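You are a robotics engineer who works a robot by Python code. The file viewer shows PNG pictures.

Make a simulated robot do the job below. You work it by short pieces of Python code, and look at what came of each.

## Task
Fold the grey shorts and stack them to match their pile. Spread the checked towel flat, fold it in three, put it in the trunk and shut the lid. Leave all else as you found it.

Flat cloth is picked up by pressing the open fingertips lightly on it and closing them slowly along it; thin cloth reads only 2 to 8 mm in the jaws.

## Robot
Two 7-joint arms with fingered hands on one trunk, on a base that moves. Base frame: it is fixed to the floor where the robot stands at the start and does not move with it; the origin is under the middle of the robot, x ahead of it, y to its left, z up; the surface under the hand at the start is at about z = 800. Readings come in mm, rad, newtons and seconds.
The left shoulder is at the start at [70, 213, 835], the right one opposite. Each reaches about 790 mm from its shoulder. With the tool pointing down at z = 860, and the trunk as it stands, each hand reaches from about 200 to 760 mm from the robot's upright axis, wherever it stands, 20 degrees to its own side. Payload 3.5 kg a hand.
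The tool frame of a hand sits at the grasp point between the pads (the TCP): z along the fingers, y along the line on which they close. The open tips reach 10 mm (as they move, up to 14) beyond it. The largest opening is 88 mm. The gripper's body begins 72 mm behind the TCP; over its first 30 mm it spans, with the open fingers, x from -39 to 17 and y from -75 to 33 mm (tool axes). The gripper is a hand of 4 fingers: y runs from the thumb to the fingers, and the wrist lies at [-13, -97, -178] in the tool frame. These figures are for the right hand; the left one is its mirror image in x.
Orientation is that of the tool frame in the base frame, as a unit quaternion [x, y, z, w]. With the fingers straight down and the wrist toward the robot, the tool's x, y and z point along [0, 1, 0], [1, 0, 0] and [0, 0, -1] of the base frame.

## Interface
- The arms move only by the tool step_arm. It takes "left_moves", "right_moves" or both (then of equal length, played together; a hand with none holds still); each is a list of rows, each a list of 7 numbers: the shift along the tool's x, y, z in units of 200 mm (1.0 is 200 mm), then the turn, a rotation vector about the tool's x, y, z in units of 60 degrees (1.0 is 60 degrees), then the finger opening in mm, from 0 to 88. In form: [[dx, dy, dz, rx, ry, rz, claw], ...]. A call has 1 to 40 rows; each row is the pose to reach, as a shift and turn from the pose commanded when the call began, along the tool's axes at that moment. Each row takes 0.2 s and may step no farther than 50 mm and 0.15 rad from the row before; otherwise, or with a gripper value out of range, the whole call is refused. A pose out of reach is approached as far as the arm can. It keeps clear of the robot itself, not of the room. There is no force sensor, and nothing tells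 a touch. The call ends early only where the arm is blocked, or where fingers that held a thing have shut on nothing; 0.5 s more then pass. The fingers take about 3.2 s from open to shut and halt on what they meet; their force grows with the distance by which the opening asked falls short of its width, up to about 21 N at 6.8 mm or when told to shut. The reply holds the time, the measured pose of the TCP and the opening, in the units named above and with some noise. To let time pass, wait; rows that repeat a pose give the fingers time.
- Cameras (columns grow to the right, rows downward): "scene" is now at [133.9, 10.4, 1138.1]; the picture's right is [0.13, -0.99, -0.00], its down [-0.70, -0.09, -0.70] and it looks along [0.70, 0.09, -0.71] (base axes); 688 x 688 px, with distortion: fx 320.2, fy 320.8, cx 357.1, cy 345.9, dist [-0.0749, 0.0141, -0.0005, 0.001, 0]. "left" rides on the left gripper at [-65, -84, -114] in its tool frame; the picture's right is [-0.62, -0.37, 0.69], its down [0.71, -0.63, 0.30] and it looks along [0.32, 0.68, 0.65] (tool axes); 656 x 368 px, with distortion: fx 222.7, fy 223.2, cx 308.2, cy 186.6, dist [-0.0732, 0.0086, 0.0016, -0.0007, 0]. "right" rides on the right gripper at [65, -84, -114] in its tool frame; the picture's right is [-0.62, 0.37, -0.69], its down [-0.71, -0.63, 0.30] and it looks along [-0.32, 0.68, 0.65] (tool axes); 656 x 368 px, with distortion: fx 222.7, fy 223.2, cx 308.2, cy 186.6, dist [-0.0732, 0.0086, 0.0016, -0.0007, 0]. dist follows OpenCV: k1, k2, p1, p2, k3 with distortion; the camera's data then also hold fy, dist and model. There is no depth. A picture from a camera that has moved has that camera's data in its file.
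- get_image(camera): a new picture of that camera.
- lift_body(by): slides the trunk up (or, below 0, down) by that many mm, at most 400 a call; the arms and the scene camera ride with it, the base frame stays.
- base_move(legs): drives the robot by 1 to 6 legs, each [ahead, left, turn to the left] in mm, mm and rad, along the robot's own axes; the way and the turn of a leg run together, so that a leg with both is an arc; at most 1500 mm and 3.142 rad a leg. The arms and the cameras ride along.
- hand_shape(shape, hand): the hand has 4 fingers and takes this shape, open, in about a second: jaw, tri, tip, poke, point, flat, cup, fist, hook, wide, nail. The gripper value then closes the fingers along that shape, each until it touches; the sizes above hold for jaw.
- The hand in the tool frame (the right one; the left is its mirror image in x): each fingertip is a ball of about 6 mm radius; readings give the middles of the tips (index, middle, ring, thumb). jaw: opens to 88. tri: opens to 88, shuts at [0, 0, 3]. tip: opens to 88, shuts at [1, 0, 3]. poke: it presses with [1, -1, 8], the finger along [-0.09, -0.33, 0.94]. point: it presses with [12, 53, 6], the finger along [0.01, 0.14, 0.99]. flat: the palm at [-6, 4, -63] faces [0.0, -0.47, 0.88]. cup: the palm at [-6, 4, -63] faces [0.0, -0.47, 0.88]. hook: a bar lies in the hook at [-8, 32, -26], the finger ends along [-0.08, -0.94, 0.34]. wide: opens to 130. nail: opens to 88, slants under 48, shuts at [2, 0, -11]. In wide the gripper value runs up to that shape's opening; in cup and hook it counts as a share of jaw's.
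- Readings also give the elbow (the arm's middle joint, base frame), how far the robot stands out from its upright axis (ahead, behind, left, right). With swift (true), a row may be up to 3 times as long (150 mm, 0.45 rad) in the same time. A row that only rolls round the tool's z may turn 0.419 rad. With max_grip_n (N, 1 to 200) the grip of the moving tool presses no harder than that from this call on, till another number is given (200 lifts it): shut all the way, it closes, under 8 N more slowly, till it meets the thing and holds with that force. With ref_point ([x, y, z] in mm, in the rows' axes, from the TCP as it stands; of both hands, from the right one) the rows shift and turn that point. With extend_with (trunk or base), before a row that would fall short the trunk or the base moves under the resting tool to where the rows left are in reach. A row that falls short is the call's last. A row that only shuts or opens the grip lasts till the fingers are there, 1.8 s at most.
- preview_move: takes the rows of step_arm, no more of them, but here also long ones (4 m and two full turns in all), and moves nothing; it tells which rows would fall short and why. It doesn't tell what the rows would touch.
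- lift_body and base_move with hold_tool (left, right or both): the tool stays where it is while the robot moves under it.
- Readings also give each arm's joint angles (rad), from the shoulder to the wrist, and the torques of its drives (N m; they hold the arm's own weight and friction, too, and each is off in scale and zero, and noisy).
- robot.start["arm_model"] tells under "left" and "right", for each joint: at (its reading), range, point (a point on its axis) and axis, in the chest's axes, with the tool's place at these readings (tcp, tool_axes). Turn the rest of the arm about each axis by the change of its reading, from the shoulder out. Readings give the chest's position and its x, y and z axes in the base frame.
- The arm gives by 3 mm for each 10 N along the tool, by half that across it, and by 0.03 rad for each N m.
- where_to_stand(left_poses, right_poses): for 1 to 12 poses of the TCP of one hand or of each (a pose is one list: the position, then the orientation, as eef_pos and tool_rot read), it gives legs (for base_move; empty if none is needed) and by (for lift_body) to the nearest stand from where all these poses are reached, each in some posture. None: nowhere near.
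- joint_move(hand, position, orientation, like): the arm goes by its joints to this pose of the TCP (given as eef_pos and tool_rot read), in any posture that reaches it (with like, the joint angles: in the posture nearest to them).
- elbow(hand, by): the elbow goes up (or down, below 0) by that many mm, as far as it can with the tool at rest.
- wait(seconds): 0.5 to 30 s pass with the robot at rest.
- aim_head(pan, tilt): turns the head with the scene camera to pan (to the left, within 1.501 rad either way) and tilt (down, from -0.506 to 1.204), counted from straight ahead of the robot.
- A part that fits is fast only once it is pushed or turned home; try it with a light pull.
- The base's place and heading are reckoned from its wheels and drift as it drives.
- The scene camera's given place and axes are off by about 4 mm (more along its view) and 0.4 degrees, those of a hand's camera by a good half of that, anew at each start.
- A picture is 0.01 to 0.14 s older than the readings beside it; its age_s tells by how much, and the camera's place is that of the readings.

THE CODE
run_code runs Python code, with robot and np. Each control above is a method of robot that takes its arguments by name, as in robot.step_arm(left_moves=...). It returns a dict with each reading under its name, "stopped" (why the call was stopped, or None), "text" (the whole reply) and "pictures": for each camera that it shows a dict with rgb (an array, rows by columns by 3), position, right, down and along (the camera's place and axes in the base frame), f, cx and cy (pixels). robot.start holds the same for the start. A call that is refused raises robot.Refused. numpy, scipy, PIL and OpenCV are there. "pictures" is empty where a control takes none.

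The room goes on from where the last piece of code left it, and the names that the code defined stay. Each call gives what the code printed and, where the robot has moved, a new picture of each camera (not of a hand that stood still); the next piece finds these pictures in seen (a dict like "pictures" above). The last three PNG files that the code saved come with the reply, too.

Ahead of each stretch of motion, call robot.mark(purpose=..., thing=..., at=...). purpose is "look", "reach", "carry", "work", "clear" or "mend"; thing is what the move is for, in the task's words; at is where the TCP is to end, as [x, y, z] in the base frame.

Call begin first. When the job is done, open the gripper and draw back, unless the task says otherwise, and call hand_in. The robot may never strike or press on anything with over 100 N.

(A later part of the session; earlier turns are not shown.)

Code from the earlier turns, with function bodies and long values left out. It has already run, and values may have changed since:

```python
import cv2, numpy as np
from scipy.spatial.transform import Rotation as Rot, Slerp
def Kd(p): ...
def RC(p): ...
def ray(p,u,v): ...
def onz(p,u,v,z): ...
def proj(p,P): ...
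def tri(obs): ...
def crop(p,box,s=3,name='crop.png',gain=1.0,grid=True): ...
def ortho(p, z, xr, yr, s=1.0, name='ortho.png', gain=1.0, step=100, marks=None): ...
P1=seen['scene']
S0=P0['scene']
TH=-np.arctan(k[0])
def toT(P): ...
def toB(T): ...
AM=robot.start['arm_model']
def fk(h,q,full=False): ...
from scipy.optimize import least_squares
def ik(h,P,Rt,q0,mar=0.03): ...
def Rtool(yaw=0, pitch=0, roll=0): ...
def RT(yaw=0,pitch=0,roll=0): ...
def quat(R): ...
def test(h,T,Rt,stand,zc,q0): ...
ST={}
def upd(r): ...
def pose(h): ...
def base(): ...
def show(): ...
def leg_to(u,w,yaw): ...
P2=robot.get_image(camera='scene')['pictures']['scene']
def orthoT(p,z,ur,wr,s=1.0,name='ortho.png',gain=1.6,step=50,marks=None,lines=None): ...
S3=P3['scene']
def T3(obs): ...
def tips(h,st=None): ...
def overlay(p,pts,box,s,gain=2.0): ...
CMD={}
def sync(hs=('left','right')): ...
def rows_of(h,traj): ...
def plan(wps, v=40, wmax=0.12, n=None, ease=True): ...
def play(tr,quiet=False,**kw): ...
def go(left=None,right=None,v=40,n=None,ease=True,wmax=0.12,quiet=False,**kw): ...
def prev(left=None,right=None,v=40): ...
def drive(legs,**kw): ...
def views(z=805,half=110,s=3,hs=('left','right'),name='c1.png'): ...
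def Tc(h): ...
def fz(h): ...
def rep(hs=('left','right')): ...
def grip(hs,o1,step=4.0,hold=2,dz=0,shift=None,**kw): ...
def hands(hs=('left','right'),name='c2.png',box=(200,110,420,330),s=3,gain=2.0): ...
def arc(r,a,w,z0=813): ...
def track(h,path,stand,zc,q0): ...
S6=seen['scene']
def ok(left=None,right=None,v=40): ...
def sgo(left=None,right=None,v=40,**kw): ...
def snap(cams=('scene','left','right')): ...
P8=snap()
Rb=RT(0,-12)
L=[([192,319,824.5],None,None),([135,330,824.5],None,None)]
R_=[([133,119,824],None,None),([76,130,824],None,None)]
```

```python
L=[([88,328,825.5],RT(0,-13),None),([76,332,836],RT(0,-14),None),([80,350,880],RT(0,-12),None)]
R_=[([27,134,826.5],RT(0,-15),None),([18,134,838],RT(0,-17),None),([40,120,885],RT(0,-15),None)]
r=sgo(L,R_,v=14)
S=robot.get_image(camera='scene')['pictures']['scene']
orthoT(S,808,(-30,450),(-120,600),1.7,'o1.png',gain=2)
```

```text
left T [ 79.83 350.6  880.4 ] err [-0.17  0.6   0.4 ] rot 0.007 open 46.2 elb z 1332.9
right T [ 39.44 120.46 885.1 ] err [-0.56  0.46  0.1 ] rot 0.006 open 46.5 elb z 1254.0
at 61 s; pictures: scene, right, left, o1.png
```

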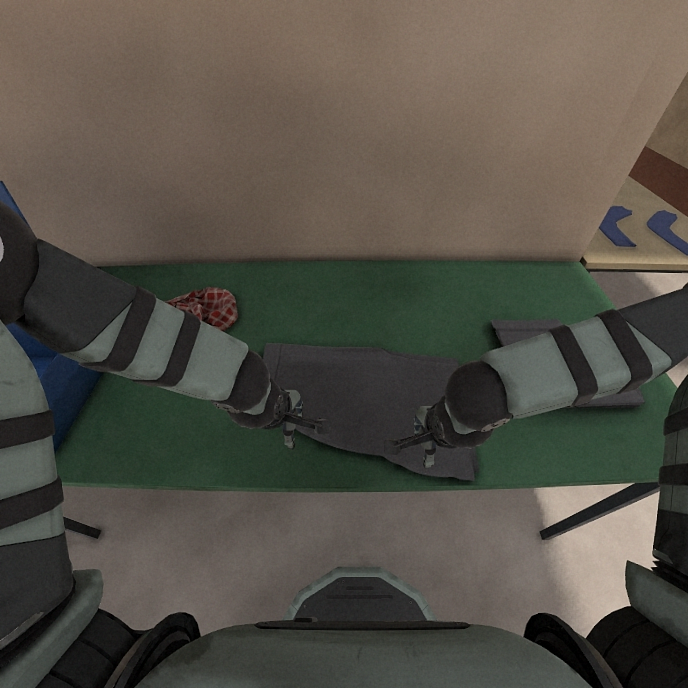

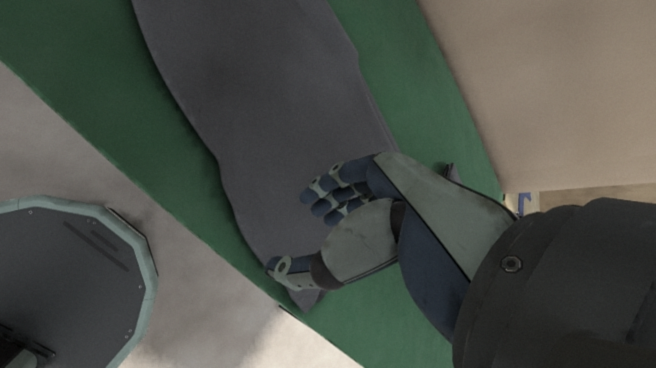

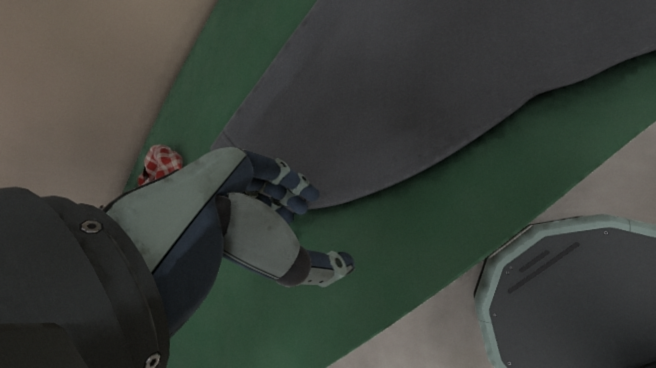

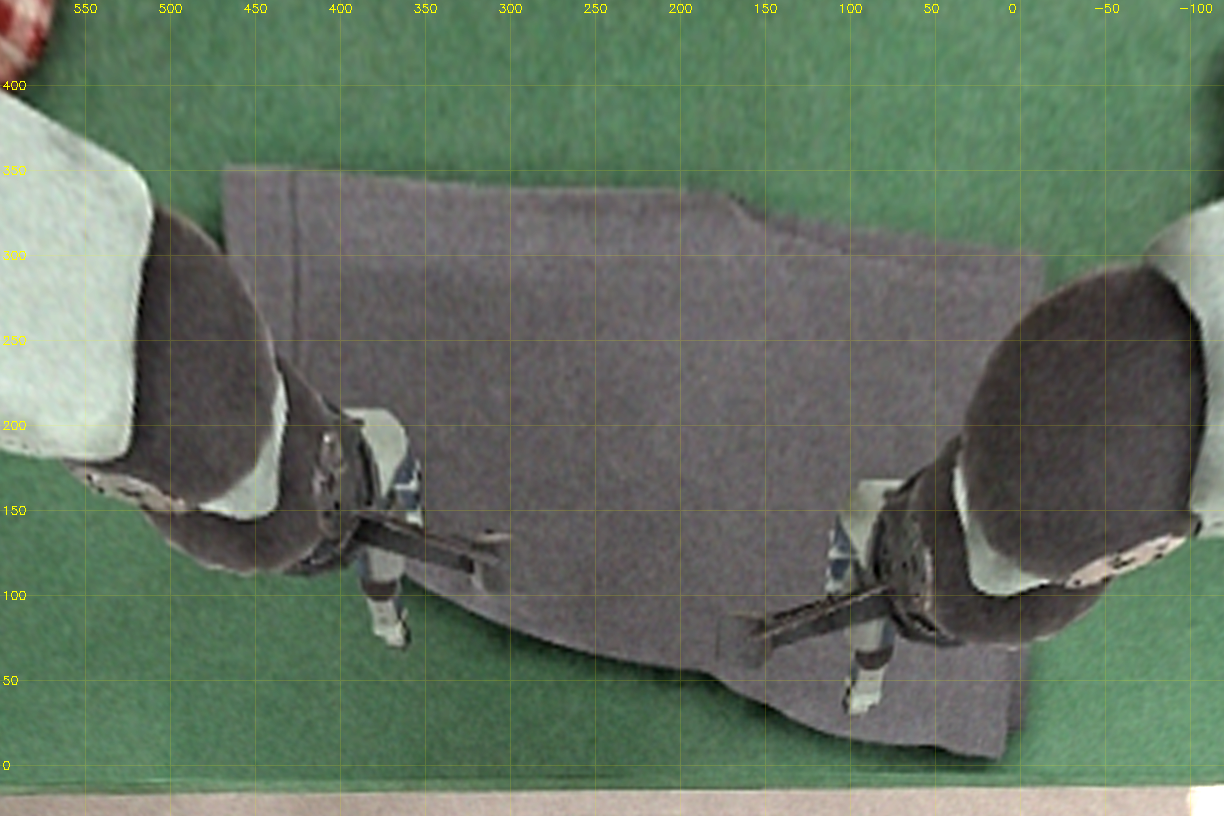

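```python
print('waist L',T3([(P1,362.5,240),(P2,362.5,304),(S3,517.5,320.5),(S6,491.5,319.5)]))
print('waist R',T3([(P1,441,233),(P2,430.5,297.5),(S3,597.5,318.5),(S6,559,318.5)]))
print('fold L',T3([(P1,397,308),(P2,390.5,379.5),(S3,573.5,429),(S6,528.5,405)]))
print('fold R',T3([(P1,543,293),(P2,511,363),(S6,645,401)]))
print('hem R',T3([(P1,494,245),(P2,476,309),(S3,655,341.5),(S6,604,337.5)]))
print('hem R2',T3([(P1,504,248.5),(P2,484,312.5),(S3,665,347.5),(S6,612.5,342)]))
print('flat hn',T3([(S0,524.5,398),(P1,330,379),(S3,517,508)]),T3([(S0,546.5,288),(P1,315,277),(S3,475,363)]))
RL=RT(-90-12,0,0)@Rot.from_euler('y',0,degrees=True).as_matrix()
def Rh(h,yaw,pitch=0,toe=0,roll=0):
    s=1 if h=='right' else -1
    return RT(yaw+s*toe,pitch,s*roll)
print(Rh('right',0,0,12,6).T@np.array([0,0,1]), Rh('left',0,0,12,6).T@np.array([0,0,1]))
for st in [(-230,480,0),(-240,520,-20),(-250,560,-30),(-250,600,-40)]:
    print(st)
    for o in track('right',[([100,250,900],Rh('right',-30,0,12,6)),([150,400,880],Rh('right',-60,0,12,6)),([178,445,815],Rh('right',-90,0,12,6))],st,1125,ST['right_joint angles'])[-1:]:print(' R',*o)
    for o in track('left',[([200,400,900],Rh('left',-30,0,12,6)),([300,440,880],Rh('left',-60,0,12,6)),([325,445,815],Rh('left',-90,0,12,6))],st,1125,ST['left_joint angles'])[-1:]:print(' L',*o)
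```

```text
waist L (array([ 416.8 , -129.53,  826.72]), [2.3, 1.1, 2.5, 2.2])
waist R (array([ 418.97, -317.83,  828.64]), [2.3, 3.1, 2.6, 2.8])
fold L (array([ 152.04, -137.25,  828.9 ]), [2.8, 0.9, 2.8, 2.3])
fold R (array([ 161.01, -417.38,  820.01]), [0.3, 3.9, 4.2])
hem R (array([ 355.32, -422.24,  822.2 ]), [2.4, 1.9, 3.7, 3.1])
hem R2 (array([ 341.19, -439.86,  819.26]), [1.9, 2.0, 3.2, 3.3])
flat hn (array([ 35.06, -11.35, 810.95]), [2.0, 2.9, 0.9]) (array([308.01, -11.38, 810.04]), [2.4, 3.7, 2.1])
[ 0.1   0.   -0.99] [-0.1   0.   -0.99]
(-230, 480, 0)
 R [178 445 815] 1.9 0.008 [ 1.89 -0.37  0.9   1.62  1.44 -0.26  1.65] [  97.  396. 1193.] 0.03
 L [325 445 815] 0.0 0.0 [ 1.58 -0.11  0.52  0.62 -0.27 -1.1  -1.36] [ 130.  648. 1104.] 0.3
(-240, 520, -20)
 R [178 445 815] 31.0 0.13 [ 1.83 -0.37  1.05  1.53  1.44 -0.    1.31] [  41.  331. 1181.] 0.03
 L [325 445 815] 0.0 0.0 [ 1.82  0.28  0.34  1.14 -0.35 -0.77 -1.32] [ 189.  668. 1170.] 0.68
(-250, 560, -30)
 R [178 445 815] 37.7 0.157 [ 1.77 -0.37  1.11  1.45  1.44  0.15  1.09] [  -4.  324. 1165.] 0.03
 L [325 445 815] 0.0 0.0 [ 1.88  0.42  0.27  1.23 -0.35 -0.7  -1.3 ] [ 204.  674. 1181.] 0.82
(-250, 600, -40)
 R [178 445 815] 43.1 0.179 [ 1.67 -0.37  1.21  1.37  1.44  0.32  0.86] [ -46.  325. 1142.] 0.03
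 L [325 445 815] 0.0 0.0 [ 1.96  0.56  0.18  1.35 -0.34 -0.61 -1.3 ] [ 225.  678. 1194.] 0.96
at 61 s; pictures: none, as the robot has not moved
```

```python
def seq(h,path,q0,n=4):
    # path: list of (T,R,stand,zc); follows it in small steps, keeping away from the joint limits
    q=np.array(q0,float);rg=np.array(AM[h]['range']);res=[]
    for i in range(len(path)):
        a=path[max(i-1,0)];b=path[i];sl=Slerp([0,1],Rot.from_matrix([a[1],b[1]]));worst=0
        for t in (np.arange(1,n+1)/n if i else [1.]):
            T=np.array(a[0])*(1-t)+np.array(b[0])*t;st=np.array(a[2])*(1-t)+np.array(b[2])*t;zc=a[3]*(1-t)+b[3]*t
            c=toB([st[0],st[1],zc]);Rc=Rot.from_euler('z',TH+np.radians(st[2])).as_matrix()
            P=Rc.T@(toB(T)-c);Rt=Rc.T@sl(t).as_matrix();qa=q.copy();lo=rg[:,0]+.01;hi=rg[:,1]-.01
            def f(x):
                p,r=fk(h,x);m=np.minimum(x-rg[:,0],rg[:,1]-x)
                return np.r_[p-P,Rot.from_matrix(r@Rt.T).as_rotvec()*300,(x-qa)*0.5,np.maximum(0,0.3-m)*6]
            s=least_squares(f,np.clip(q,lo+1e-4,hi-1e-4),bounds=(lo,hi),max_nfev=30);q=s.x;worst=max(worst,np.linalg.norm(f(q)[:6]))
        el=toT(Rc@fk(h,q,True)[2][3]+c)
        res.append(f"{np.array(b[0]).round()} err {worst:.1f} q {q.round(2)} el {el.round()} m {np.minimum(q-rg[:,0],rg[:,1]-q).min():.2f}")
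    return res
s0=(-331,233,0)
for st,yr,yl in [((-240,420,0),-50,-100),((-250,480,-20),-55,-105),((-250,430,-10),-70,-100)]:
    print(st,yr,yl)
    sp=(-300,-230,0)
    pr=[([40,120,885],RT(0,-15),s0,1125),([150,420,880],RT(yr),st,1125),([180,440,815],RT(yr),st,1125),([180,250,1050],RT(yr+10,20),st,1125),([250,60,1320],RT(yr+60,55),st,1200),([380,-300,1330],RT(yr+90,55),sp,1250),([170,-300,1100],RT(yr+90,30),sp,1200),([390,-300,850],RT(yr+90,0),sp,1150)]
    pl=[([80,350,880],RT(0,-12),s0,1125),([320,450,880],RT(yl),st,1125),([325,440,815],RT(yl),st,1125),([325,250,1050],RT(yl+10,20),st,1125),([320,190,1320],RT(yl+60,55),st,1200),([380,-155,1330],RT(yl+90,55),sp,1250),([170,-155,1100],RT(yl+90,30),sp,1200),([390,-155,850],RT(yl+90,0),sp,1150)]
    for x in seq('right',pr,ST['right_joint angles'])[1:]:print(' R',x)
    for x in seq('left',pl,ST['left_joint angles'])[1:]:print(' L',x)
```

```text
(-240, 420, 0) -50 -100
 R [150 420 880] err 0.1 q [ 2.15 -0.39  1.04  1.82  1.38 -0.25  1.32] el [  56.  343. 1259.] m 0.01
 R [180 440 815] err 11.4 q [ 1.85 -0.39  0.98  1.56  1.46 -0.04  1.17] el [  86.  342. 1184.] m 0.01
 R [ 180  250 1050] err 0.1 q [ 2.79 -0.06  0.87  2.37  1.25 -0.15  1.09] el [ -55.  246. 1395.] m 0.14
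 R [ 250   60 1320] err 9.0 q [ 2.67  1.66  1.24  2.13  0.74  0.2  -1.27] el [-163.  -89. 1197.] m 0.30
 R [ 380 -300 1330] err 0.0 q [ 2.03  0.69  1.18  1.46 -0.07  0.03 -1.21] el [  -7. -609. 1350.] m 0.94
 R [ 170 -300 1100] err 0.0 q [ 2.12  1.    1.09  2.36  0.36  0.45 -1.11] el [ -70. -677. 1284.] m 0.16
 R [ 390 -300  850] err 0.0 q [ 1.59  0.08  0.85  0.64  0.37 -0.46 -1.21] el [  64. -445. 1139.] m 0.48
 L [320 450 880] err 0.0 q [ 1.9   0.12  0.5   1.09 -0.21 -0.92 -1.5 ] el [ 115.  655. 1197.] m 0.52
 L [325 440 815] err 0.0 q [ 1.72  0.06  0.5   0.93 -0.22 -0.9  -1.54] el [ 124.  638. 1143.] m 0.46
 L [ 325  250 1050] err 0.0 q [ 1.93 -0.09  0.94  0.82 -0.13 -0.86 -1.13] el [ 107.  584. 1212.] m 0.31
 L [ 320  190 1320] err 0.0 q [ 2.29 -0.04  1.24  1.42  0.3   0.53 -0.67] el [  55.  593. 1387.] m 0.36
 L [ 380 -155 1330] err 0.0 q [ 2.3   0.46  0.96  1.66  0.32  0.73 -0.73] el [ -17.   93. 1422.] m 0.66
 L [ 170 -155 1100] err 0.0 q [2.41 0.31 0.99 2.45 1.17 0.79 0.38] el [ -29.   51. 1405.] m 0.07
 L [ 390 -155  850] err 0.0 q [ 1.7   0.03  0.74  0.84  0.52 -0.12 -0.62] el [  64.  -28. 1167.] m 0.43
(-250, 480, -20) -55 -105
 R [150 420 880] err 25.9 q [ 2.04 -0.39  1.17  1.68  1.46 -0.05  1.02] el [  13.  304. 1235.] m 0.01
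 R [180 440 815] err 45.8 q [ 1.76 -0.39  1.13  1.45  1.46  0.18  0.87] el [  33.  297. 1163.] m 0.01
 R [ 180  250 1050] err 22.4 q [ 2.66 -0.16  0.91  2.05  1.2  -0.03  0.81] el [ -96.  273. 1373.] m 0.24
 R [ 250   60 1320] err 0.0 q [ 2.57  1.04  0.76  1.81  0.04  0.14 -1.11] el [-242.   -9. 1330.] m 0.39
 R [ 380 -300 1330] err 0.0 q [ 2.22  0.61  0.88  1.52 -0.19  0.18 -1.03] el [ -17. -592. 1390.] m 0.75
 R [ 170 -300 1100] err 0.0 q [ 2.4   0.82  0.74  2.39  0.2   0.57 -0.94] el [ -71. -646. 1345.] m 0.12
 R [ 390 -300  850] err 0.0 q [ 1.66  0.07  0.66  0.74  0.24 -0.4  -0.94] el [  65. -444. 1154.] m 0.47
 L [320 450 880] err 0.0 q [ 2.06  0.44  0.36  1.39 -0.17 -0.77 -1.56] el [ 163.  680. 1230.] m 0.84
 L [325 440 815] err 0.0 q [ 1.87  0.4   0.38  1.26 -0.21 -0.72 -1.59] el [ 178.  662. 1181.] m 0.80
 L [ 325  250 1050] err 0.0 q [ 2.03  0.26  0.82  1.09 -0.14 -0.74 -1.14] el [ 159.  617. 1237.] m 0.66
 L [ 320  190 1320] err 0.0 q [ 2.35  0.21  1.07  1.56  0.34  0.59 -0.63] el [ 104.  616. 1398.] m 0.61
 L [ 380 -155 1330] err 0.0 q [ 2.33  0.48  0.87  1.66  0.16  0.63 -0.78] el [ -23.  101. 1425.] m 0.63
 L [ 170 -155 1100] err 0.0 q [2.3  0.52 1.09 2.45 1.09 0.83 0.06] el [ -23.  107. 1370.] m 0.06
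 L [ 390 -155  850] err 0.0 q [ 1.66  0.08  0.87  0.82  0.55 -0.11 -0.82] el [  65.  -16. 1158.] m 0.48
(-250, 430, -10) -70 -100
 R [150 420 880] err 40.9 q [ 2.08 -0.39  1.11  1.63  1.46 -0.31  1.31] el [  36.  302. 1242.] m 0.01
 R [180 440 815] err 61.6 q [ 1.82 -0.39  1.05  1.43  1.46 -0.09  1.21] el [  58.  298. 1177.] m 0.01
 R [ 180  250 1050] err 42.0 q [ 2.7  -0.33  0.84  1.95  1.29 -0.4   1.03] el [ -69.  300. 1364.] m 0.07
 R [ 250   60 1320] err 0.0 q [ 2.67  1.18  0.98  2.14  0.66  0.66 -0.89] el [-192.  -64. 1313.] m 0.30
 R [ 380 -300 1330] err 0.0 q [ 2.21  0.58  1.02  1.64  0.1   0.55 -0.98] el [ -15. -584. 1395.] m 0.75
 R [ 170 -300 1100] err 0.0 q [ 2.21  0.67  1.16  2.44  0.94  0.82 -0.26] el [ -26. -605. 1340.] m 0.07
 R [ 390 -300  850] err 0.0 q [ 1.63  0.09  0.94  0.79  0.56 -0.14 -0.96] el [  65. -447. 1151.] m 0.50
 L [320 450 880] err 0.0 q [ 2.    0.32  0.42  1.28 -0.19 -0.82 -1.53] el [ 133.  663. 1218.] m 0.72
 L [325 440 815] err 0.0 q [ 1.81  0.28  0.43  1.14 -0.22 -0.78 -1.56] el [ 147.  646. 1168.] m 0.68
 L [ 325  250 1050] err 0.0 q [ 2.01  0.15  0.86  1.06 -0.14 -0.74 -1.12] el [ 128.  603. 1235.] m 0.55
 L [ 320  190 1320] err 0.0 q [ 2.35  0.11  1.14  1.54  0.36  0.59 -0.6 ] el [  71.  596. 1400.] m 0.51
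 L [ 380 -155 1330] err 0.0 q [ 2.34  0.44  0.9   1.66  0.31  0.72 -0.68] el [ -20.   87. 1430.] m 0.63
 L [ 170 -155 1100] err 0.0 q [2.42 0.31 0.99 2.45 1.17 0.79 0.38] el [ -29.   51. 1406.] m 0.07
 L [ 390 -155  850] err 0.0 q [ 1.7   0.03  0.74  0.84  0.52 -0.12 -0.62] el [  64.  -28. 1167.] m 0.43
at 61 s; pictures: none, as the robot has not moved
```

```python
def last(h,path,q0):
    return seq(h,path,q0,3)[-1]
for st in [(-220,500,0),(-220,540,0),(-230,560,-10),(-220,500,10),(-250,620,-20)]:
    print(st)
    for yr in(-50,-70):
        print('  R',yr,last('right',[([40,120,885],RT(0,-15),s0,1125),([150,400,880],RT(yr*.6),st,1125),([180,440,815],Rh('right',yr,4,0,5),st,1125)],ST['right_joint angles']))
    for yl in(-100,-85):
        print('  L',yl,last('left',[([80,350,880],RT(0,-12),s0,1125),([300,450,880],RT(yl*.6),st,1125),([322,440,815],Rh('left',yl,4,0,5),st,1125)],ST['left_joint angles']))
```

```text
(-220, 500, 0)
  R -50 [180 440 815] err 0.1 q [ 2.   -0.37  0.82  1.97  1.31  0.05  1.54] el [  99.  415. 1219.] m 0.03
  R -70 [180 440 815] err 0.1 q [ 1.94 -0.39  0.85  1.77  1.4  -0.2   1.65] el [ 102.  420. 1202.] m 0.01
  L -100 [322 440 815] err 0.0 q [ 1.62 -0.08  0.57  0.77 -0.26 -0.96 -1.37] el [ 142.  674. 1116.] m 0.32
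  L -85 [322 440 815] err 0.0 q [ 1.74 -0.02  0.54  1.05 -0.24 -0.63 -1.21] el [ 143.  692. 1150.] m 0.38
(-220, 540, 0)
  R -50 [180 440 815] err 0.0 q [ 2.01 -0.29  0.76  2.09  1.28  0.13  1.56] el [ 107.  431. 1226.] m 0.11
  R -70 [180 440 815] err 0.0 q [ 2.   -0.33  0.76  1.91  1.29 -0.16  1.7 ] el [ 104.  443. 1220.] m 0.07
  L -100 [322 440 815] err 0.0 q [ 1.55 -0.18  0.7   0.61 -0.03 -1.01 -1.5 ] el [ 135.  682. 1098.] m 0.22
  L -85 [322 440 815] err 0.0 q [ 1.69 -0.11  0.61  0.94 -0.15 -0.65 -1.2 ] el [ 141.  706. 1136.] m 0.30
(-230, 560, -10)
  R -50 [180 440 815] err 0.0 q [ 1.98 -0.33  0.82  1.93  1.29  0.18  1.33] el [  74.  407. 1216.] m 0.08
  R -70 [180 440 815] err 0.1 q [ 1.94 -0.39  0.83  1.73  1.37 -0.09  1.48] el [  73.  425. 1203.] m 0.01
  L -100 [322 440 815] err 0.0 q [ 1.66  0.02  0.54  0.86 -0.27 -0.84 -1.29] el [ 164.  697. 1127.] m 0.42
  L -85 [322 440 815] err 0.0 q [ 1.76  0.06  0.5   1.11 -0.23 -0.53 -1.13] el [ 165.  710. 1158.] m 0.46
(-220, 500, 10)
  R -50 [180 440 815] err 0.0 q [ 2.02 -0.27  0.74  2.14  1.27  0.04  1.72] el [ 123.  445. 1229.] m 0.13
  R -70 [180 440 815] err 0.0 q [ 2.01 -0.29  0.74  1.96  1.26 -0.23  1.84] el [ 123.  448. 1224.] m 0.12
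  L -100 [322 440 815] err 9.8 q [ 1.41 -0.39  0.65  0.26 -0.03 -1.23 -1.55] el [  88.  640. 1061.] m 0.01
  L -85 [322 440 815] err 0.0 q [ 1.55 -0.25  0.85  0.66  0.2  -0.85 -1.57] el [ 102.  678. 1102.] m 0.15
(-250, 620, -20)
  R -50 [180 440 815] err 0.0 q [ 1.92 -0.25  0.85  1.79  1.25  0.31  1.  ] el [  27.  393. 1205.] m 0.15
  R -70 [180 440 815] err 0.1 q [ 1.92 -0.39  0.8   1.59  1.32  0.01  1.22] el [  27.  433. 1196.] m 0.01
  L -100 [322 440 815] err 0.0 q [ 1.64  0.1   0.52  0.8  -0.28 -0.82 -1.22] el [ 170.  710. 1121.] m 0.50
  L -85 [322 440 815] err 0.0 q [ 1.76  0.13  0.47  1.07 -0.24 -0.5  -1.05] el [ 172.  721. 1155.] m 0.53
at 61 s; pictures: none, as the robot has not moved
```

```python
robot.mark(purpose='reach',thing='grey shorts',at=toB([180,440,850]).tolist())
r=drive([leg_to(-232,560,-3)])
P9=snap()
orthoT(P9['scene'],808,(-30,450),(-120,600),1.7,'o1.png',gain=2)
```

```text
t 63.4 base T [-237.02  558.8 ] yaw -3.1 chest z 1123.7
  left [180.27 650.76 880.7 ] open 46.2 elbow [  57.82  780.45 1333.3 ] q [2.44 0.14 0.53 2.29 0.54 0.18 0.23]
  right [128.52 422.71 884.9 ] open 46.5 elbow [  63.17  220.26 1254.1 ] q [2.11 0.46 1.08 2.38 1.18 0.19 0.28]
at 63 s; pictures: scene, right, left, o1.png
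```

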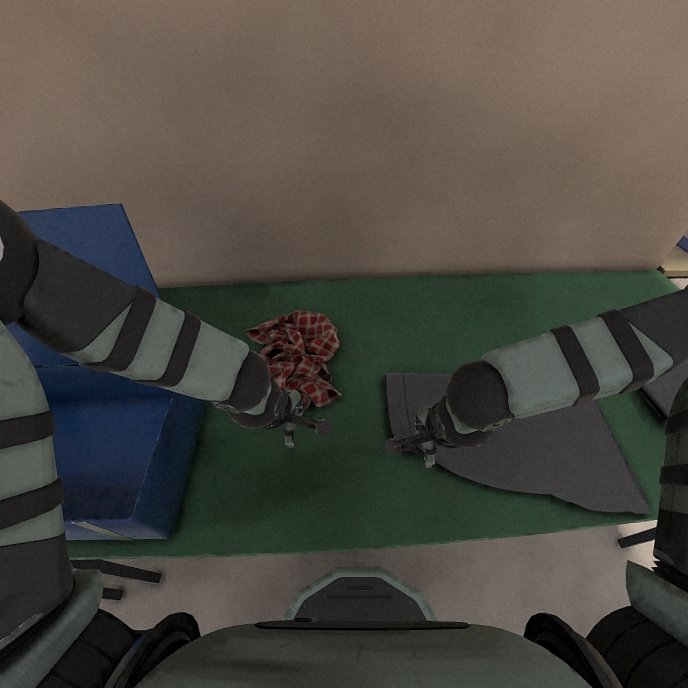

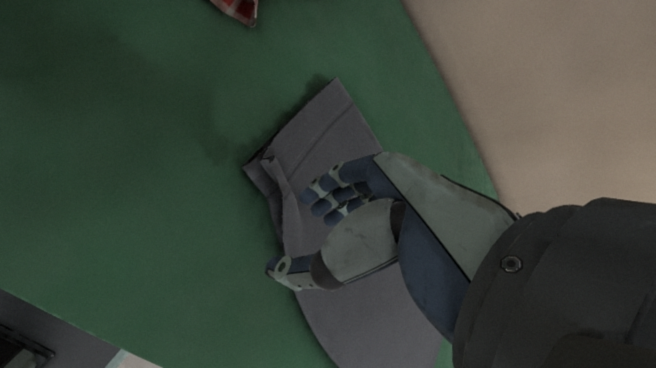

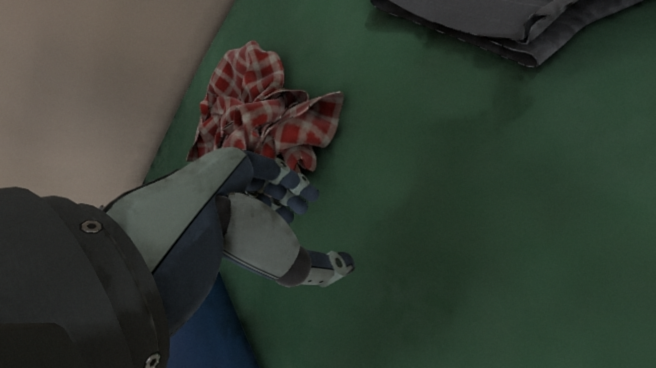

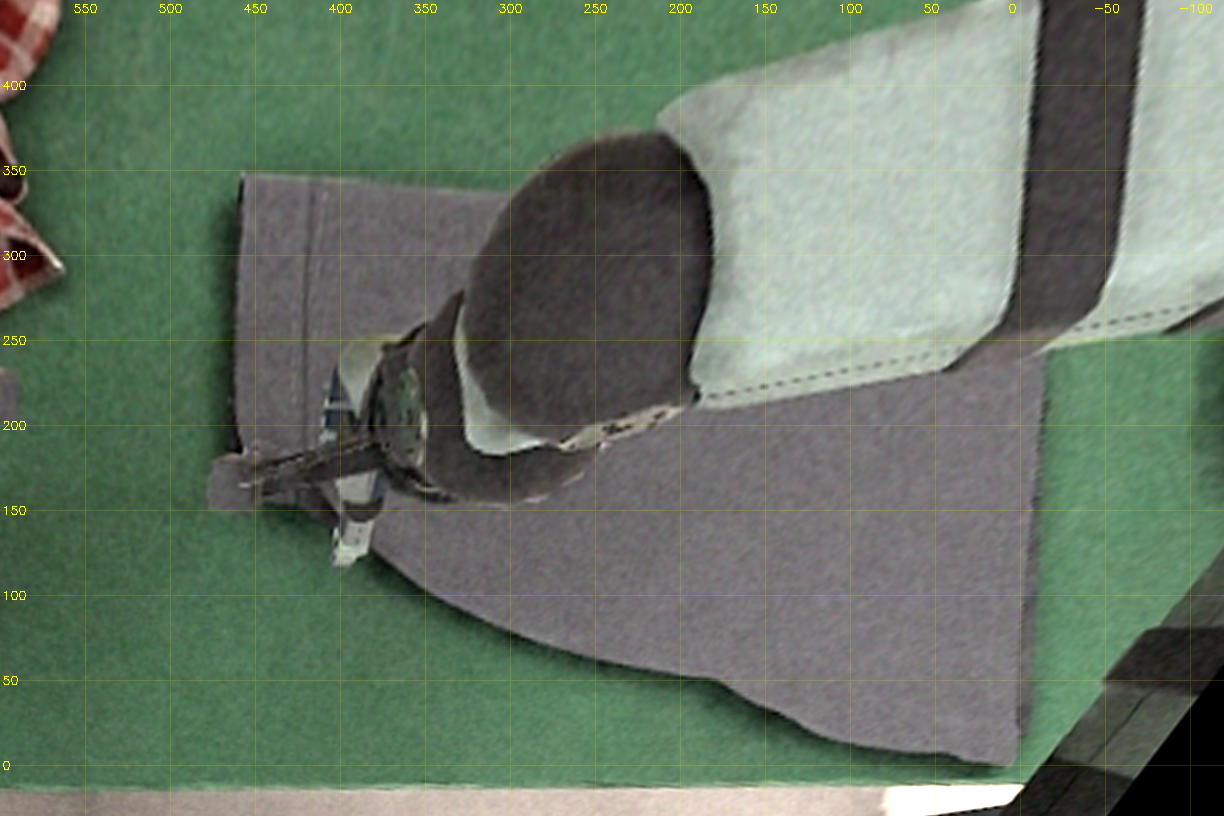

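```python
crop(P9['right'],(225,60,400,300),5,'c1.png',gain=2.4)
crop(P9['left'],(400,0,656,110),5,'c2.png',gain=2.6)
orthoT(P9['right'],812,(100,370),(330,520),4,'o1.png',gain=2.2,step=20)
print(T3([(P9['right'],242,167),(P9['left'],537,67)]))
```

```text
(array([163.72, 469.51, 813.3 ]), [1.0, 1.0])
at 63 s; pictures: c1.png, c2.png, o1.png
```

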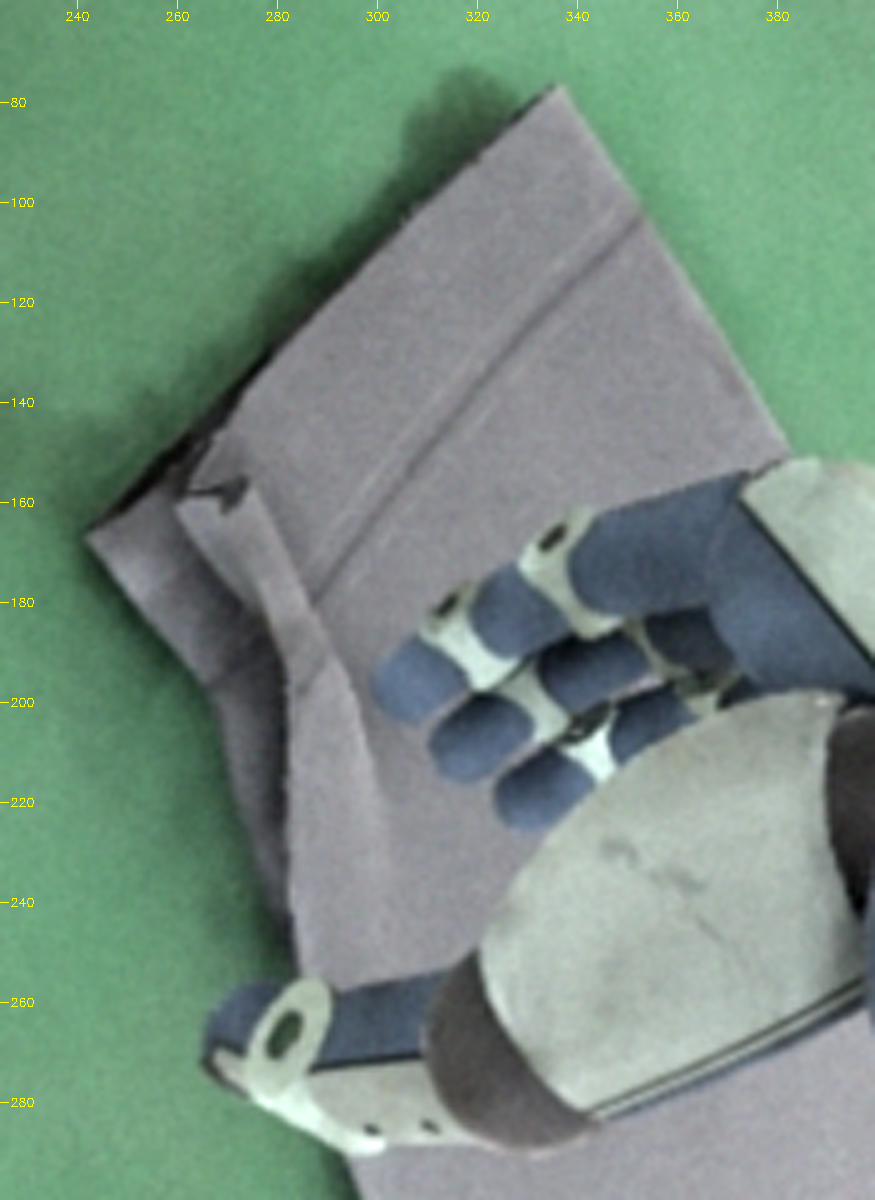

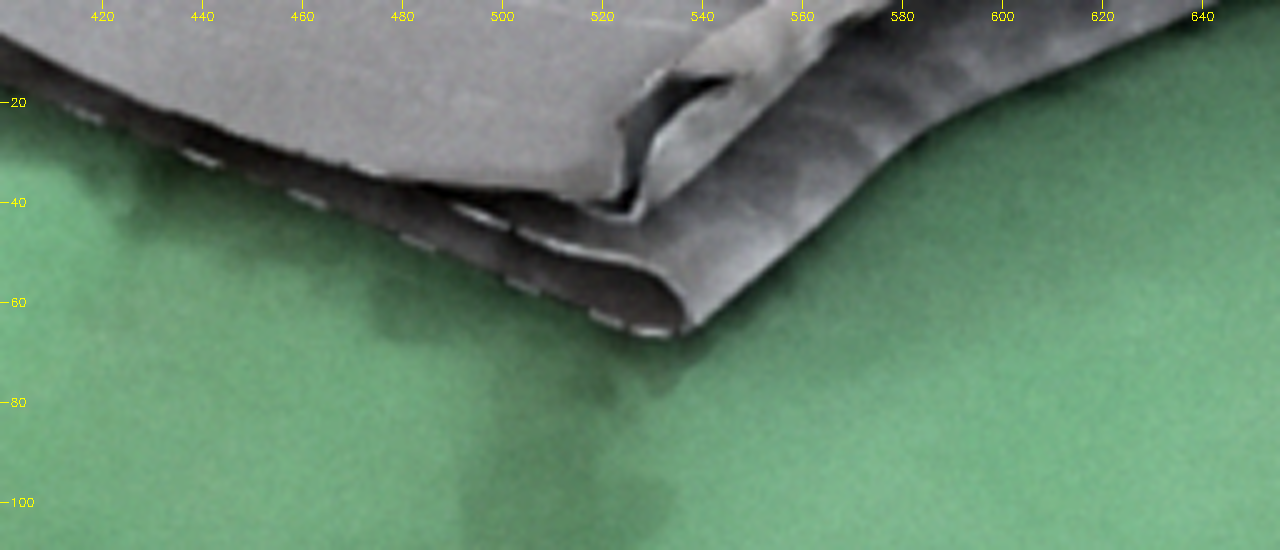

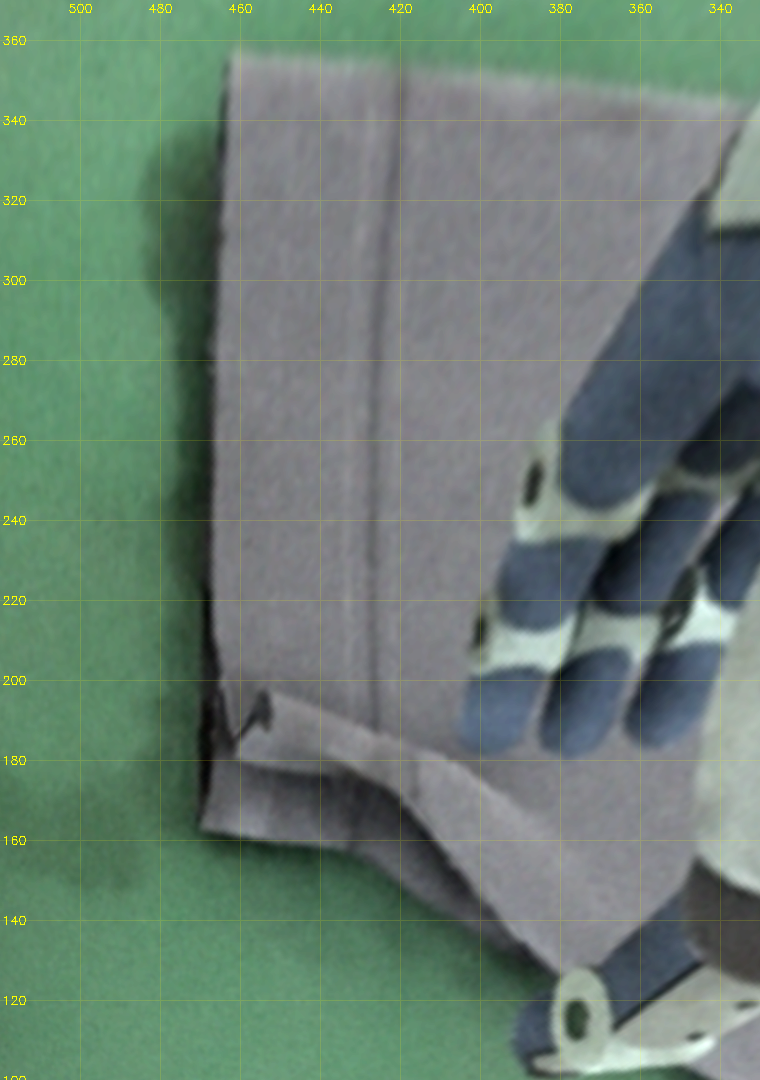

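```python
robot.mark(purpose='mend',thing='grey shorts',at=toB([115,450,829]).tolist())
Rb=RT(0,-14)
R_=[([175,446,872],Rb,None),([188,450,845],Rb,None),([180,450,829],Rb,None),([150,450,828],Rb,None),([116,450,827],Rb,None),([112,450,850],RT(-8,-8),None),([125,448,885],RT(-25,0),None)]
L=[([215,615,892],RT(-15,-8),None),([240,585,895],RT(-28,-6),None),([258,562,895],RT(-38,-4),None),([280,535,895],RT(-50,-2),None),([305,505,893],RT(-65,0),None),([318,485,890],RT(-76,2),None),([326,465,885],RT(-88,4),None)]
r=sgo(L,R_,v=16)
P10=snap()
crop(P10['right'],(180,40,420,300),4,'c1.png',gain=2.4)
crop(P10['left'],(250,60,560,368),3.4,'c2.png',gain=2.4)
```

```text
left T [326.14 466.67 884.6 ] err [ 0.14  1.67 -0.4 ] rot 0.006 open 46.2 elb z 1203.9
right T [125.47 449.88 884.4 ] err [ 0.47  1.88 -0.6 ] rot 0.003 open 46.2 elb z 1300.9
at 68 s; pictures: scene, right, left, c1.png, c2.png
```

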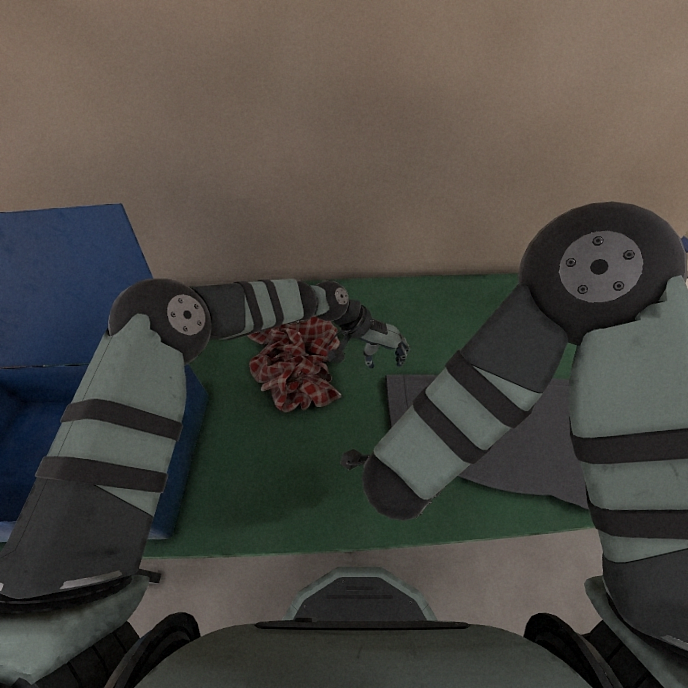

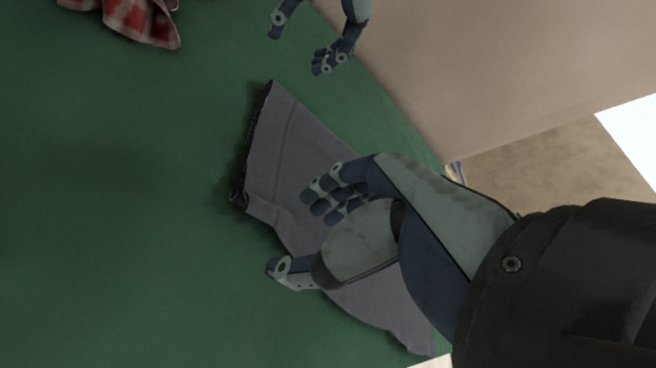

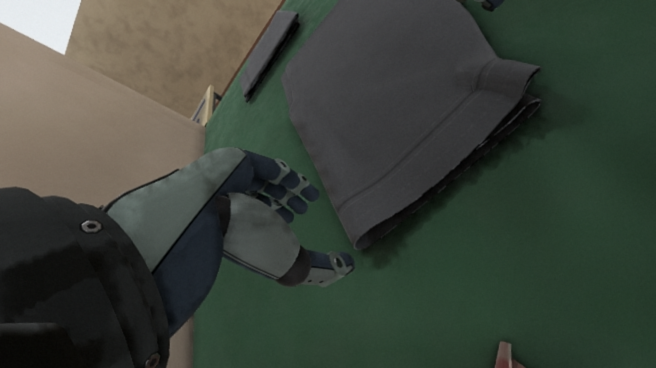

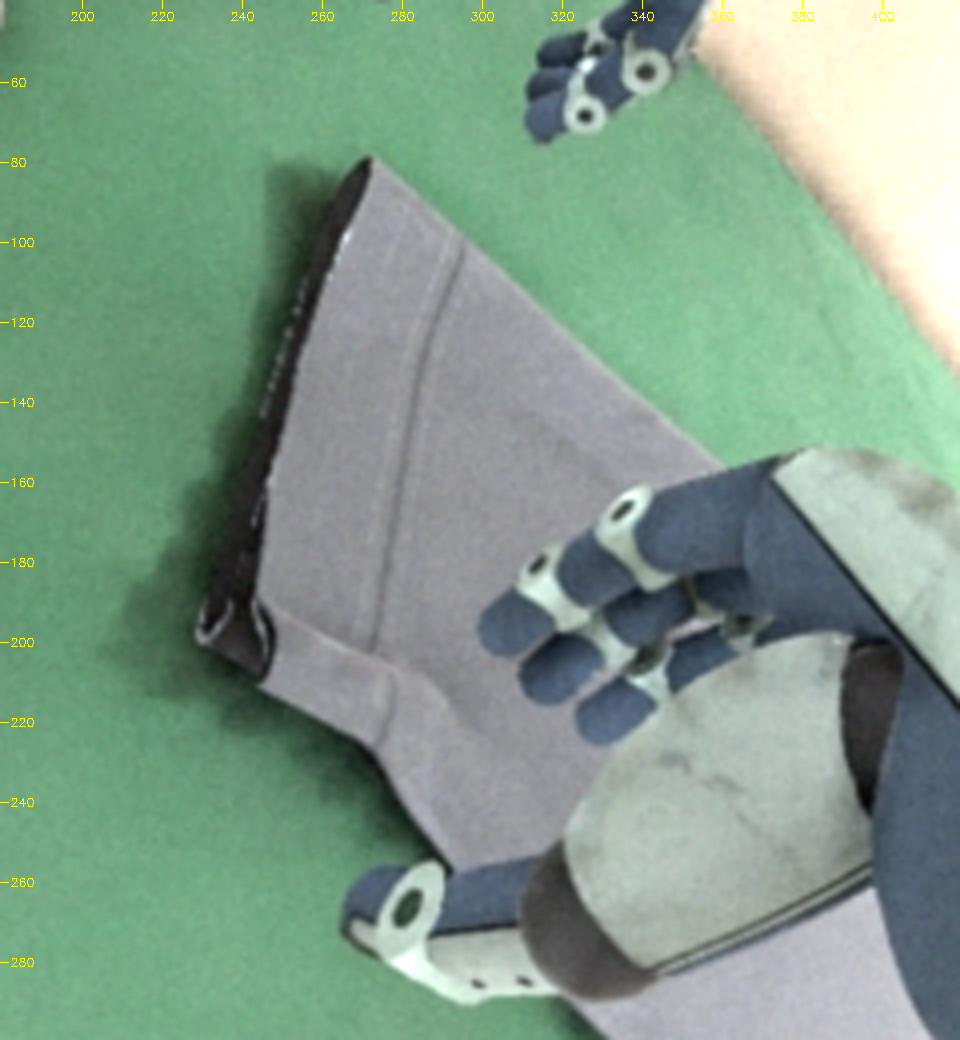

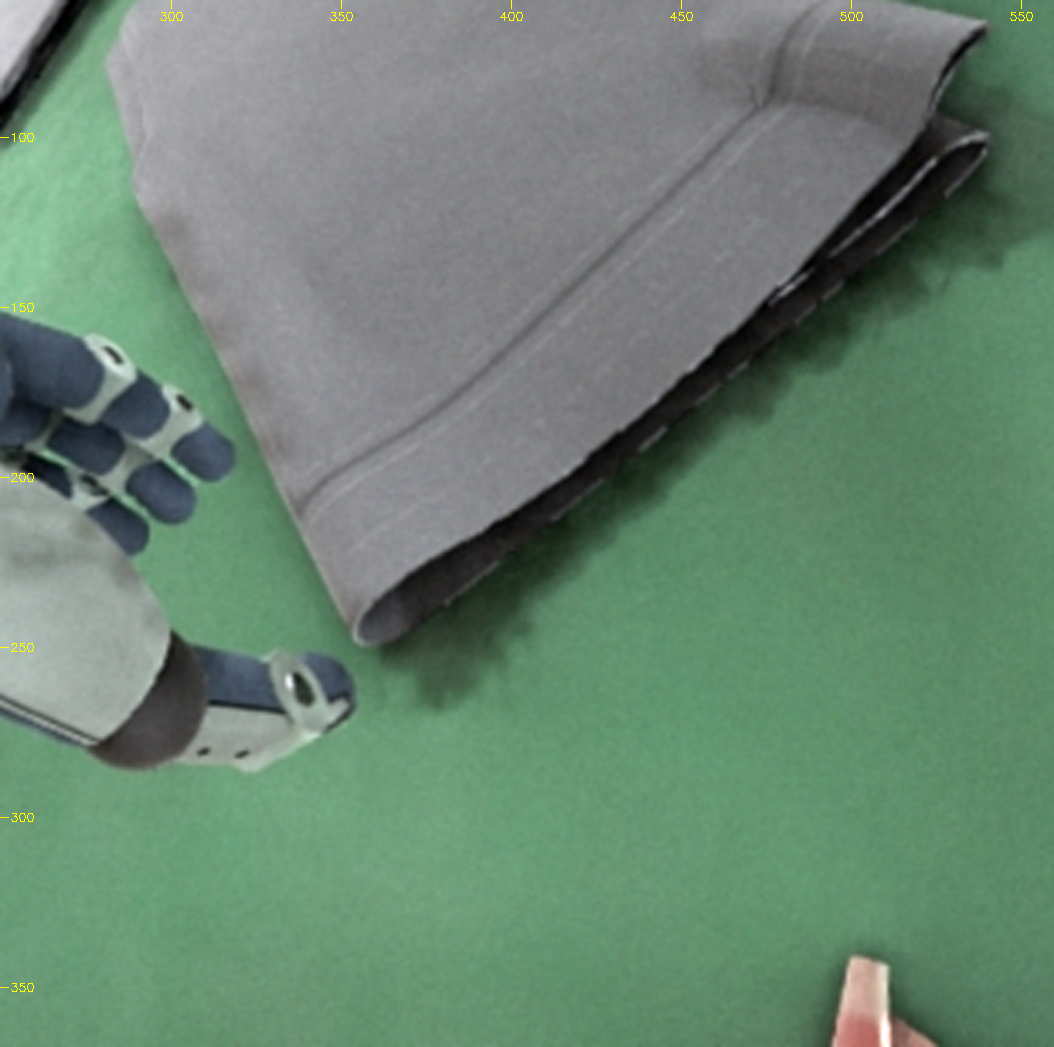

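```python
print('fold corner',T3([(P10['right'],272.5,79),(P10['left'],355,247)]))
print('top side corner',T3([(P10['right'],244.5,210),(P10['left'],540,68)]))
print('low side corner',T3([(P10['right'],229,199),(P10['left'],540,101)]))
robot.mark(purpose='reach',thing='grey shorts',at=toB([192,437,818]).tolist())
RLg=Rh('left',-95,0,0,4);RRg=Rh('right',-60,0,0,4)
L=[([325,440,858],RLg,44),([325,433,832],RLg,44)]
R_=[([182,440,862],RRg,44),([192,437,832],RRg,44)]
r=sgo(L,R_,v=16);rep()
views(z=818,half=80,s=3)
```

```text
fold corner (array([339.98, 460.56, 820.28]), [2.9, 2.9])
top side corner (array([151.3 , 458.17, 825.63]), [3.8, 3.8])
low side corner (array([163.11, 467.72, 809.28]), [4.3, 4.3])
left T [325.97 434.04 832.2 ] err [0.97 1.04 0.2 ] rot 0.009 open 44.5 elb z 1126.9
right T [192.87 438.88 831.2 ] err [ 0.87  1.88 -0.8 ] rot 0.007 open 44.8 elb z 1243.9
left cmd z 832.0 z 832.2 dz 0.2 tq [16.52 -0.16  2.19 -4.17 -0.74  0.3   0.03] open 44.5 tipz [3.2 4.2 0.1 3.7]
right cmd z 832.0 z 831.2 dz -0.8 tq [10.56  2.83  2.44 -0.42  0.82  0.29 -0.04] open 44.8 tipz [ 3.3  4.  -0.5  3.2]
at 70 s; pictures: scene, right, left, c1.png
```

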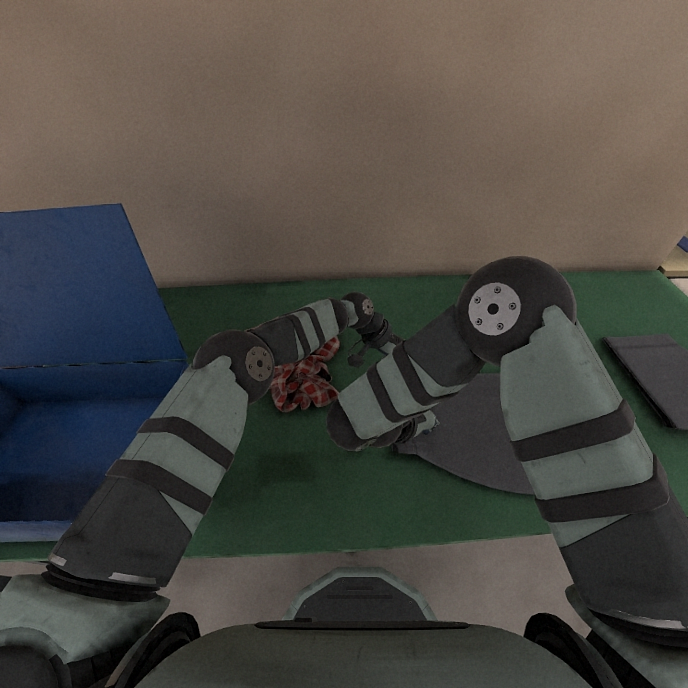

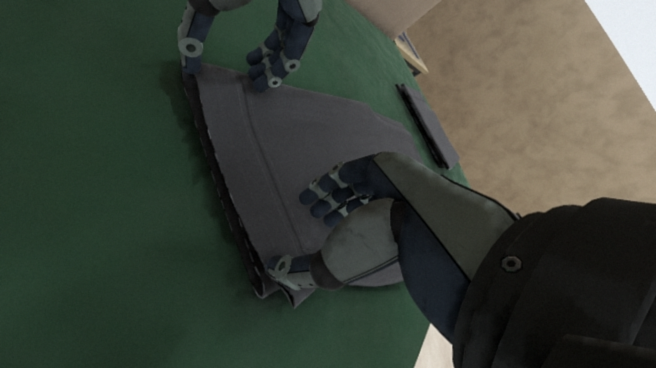

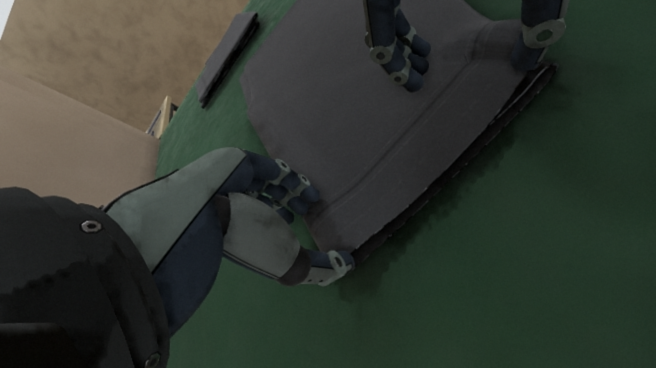

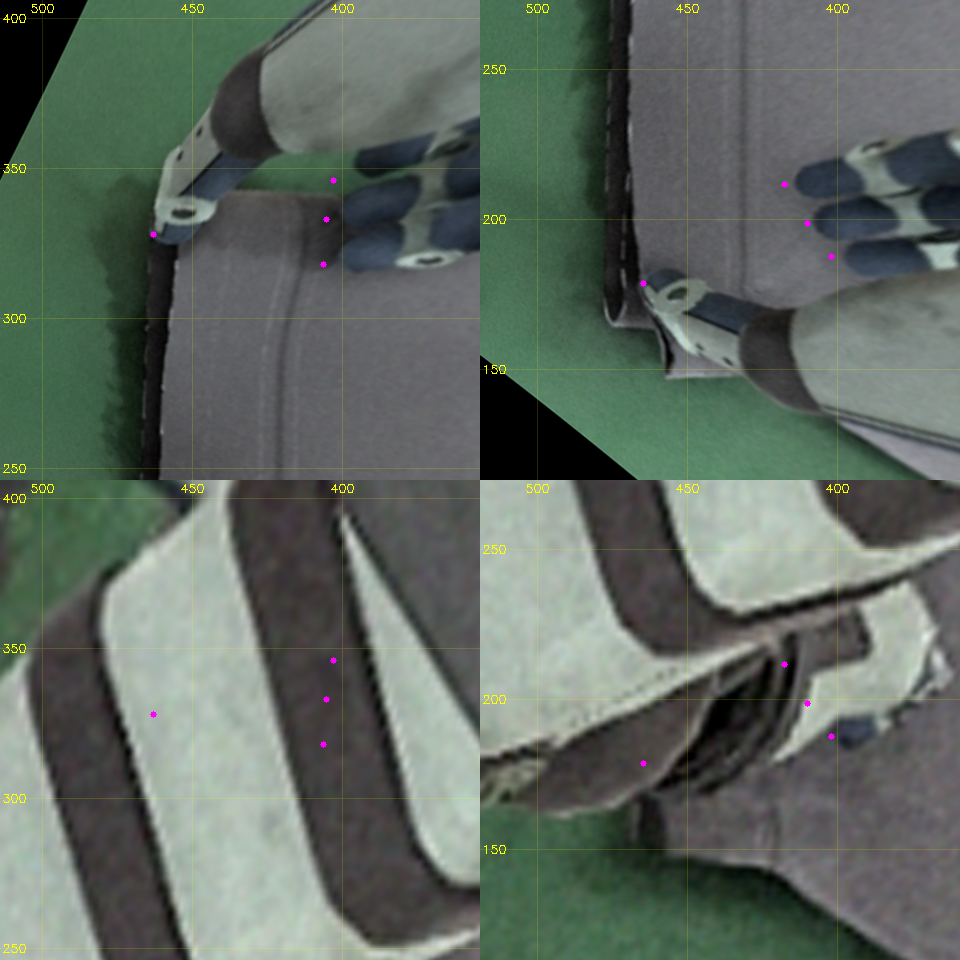

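```python
L=[([316,425,826],None,None),([316,424,817],None,None)]
R_=[([190,431,826],None,None),([190,430,817],None,None)]
r=sgo(L,R_,v=6);rep()
hands(box=(220,140,420,330))
```

```text
left T [316.89 424.89 818.6 ] err [0.89 0.89 1.6 ] rot 0.011 open 44.5 elb z 1121.0
right T [190.26 431.84 816.7 ] err [ 0.26  1.84 -0.3 ] rot 0.007 open 44.8 elb z 1233.0
left cmd z 817.0 z 818.6 dz 1.6 tq [14.84  0.73  1.77 -3.24 -0.35  0.21  0.03] open 44.5 tipz [3.2 2.5 0.1 3.7]
right cmd z 817.0 z 816.7 dz -0.3 tq [10.41  2.28  1.97 -0.33  0.71  0.09 -0.11] open 44.8 tipz [ 3.3  4.  -0.5  3.2]
at 72 s; pictures: scene, right, left, c2.png
```

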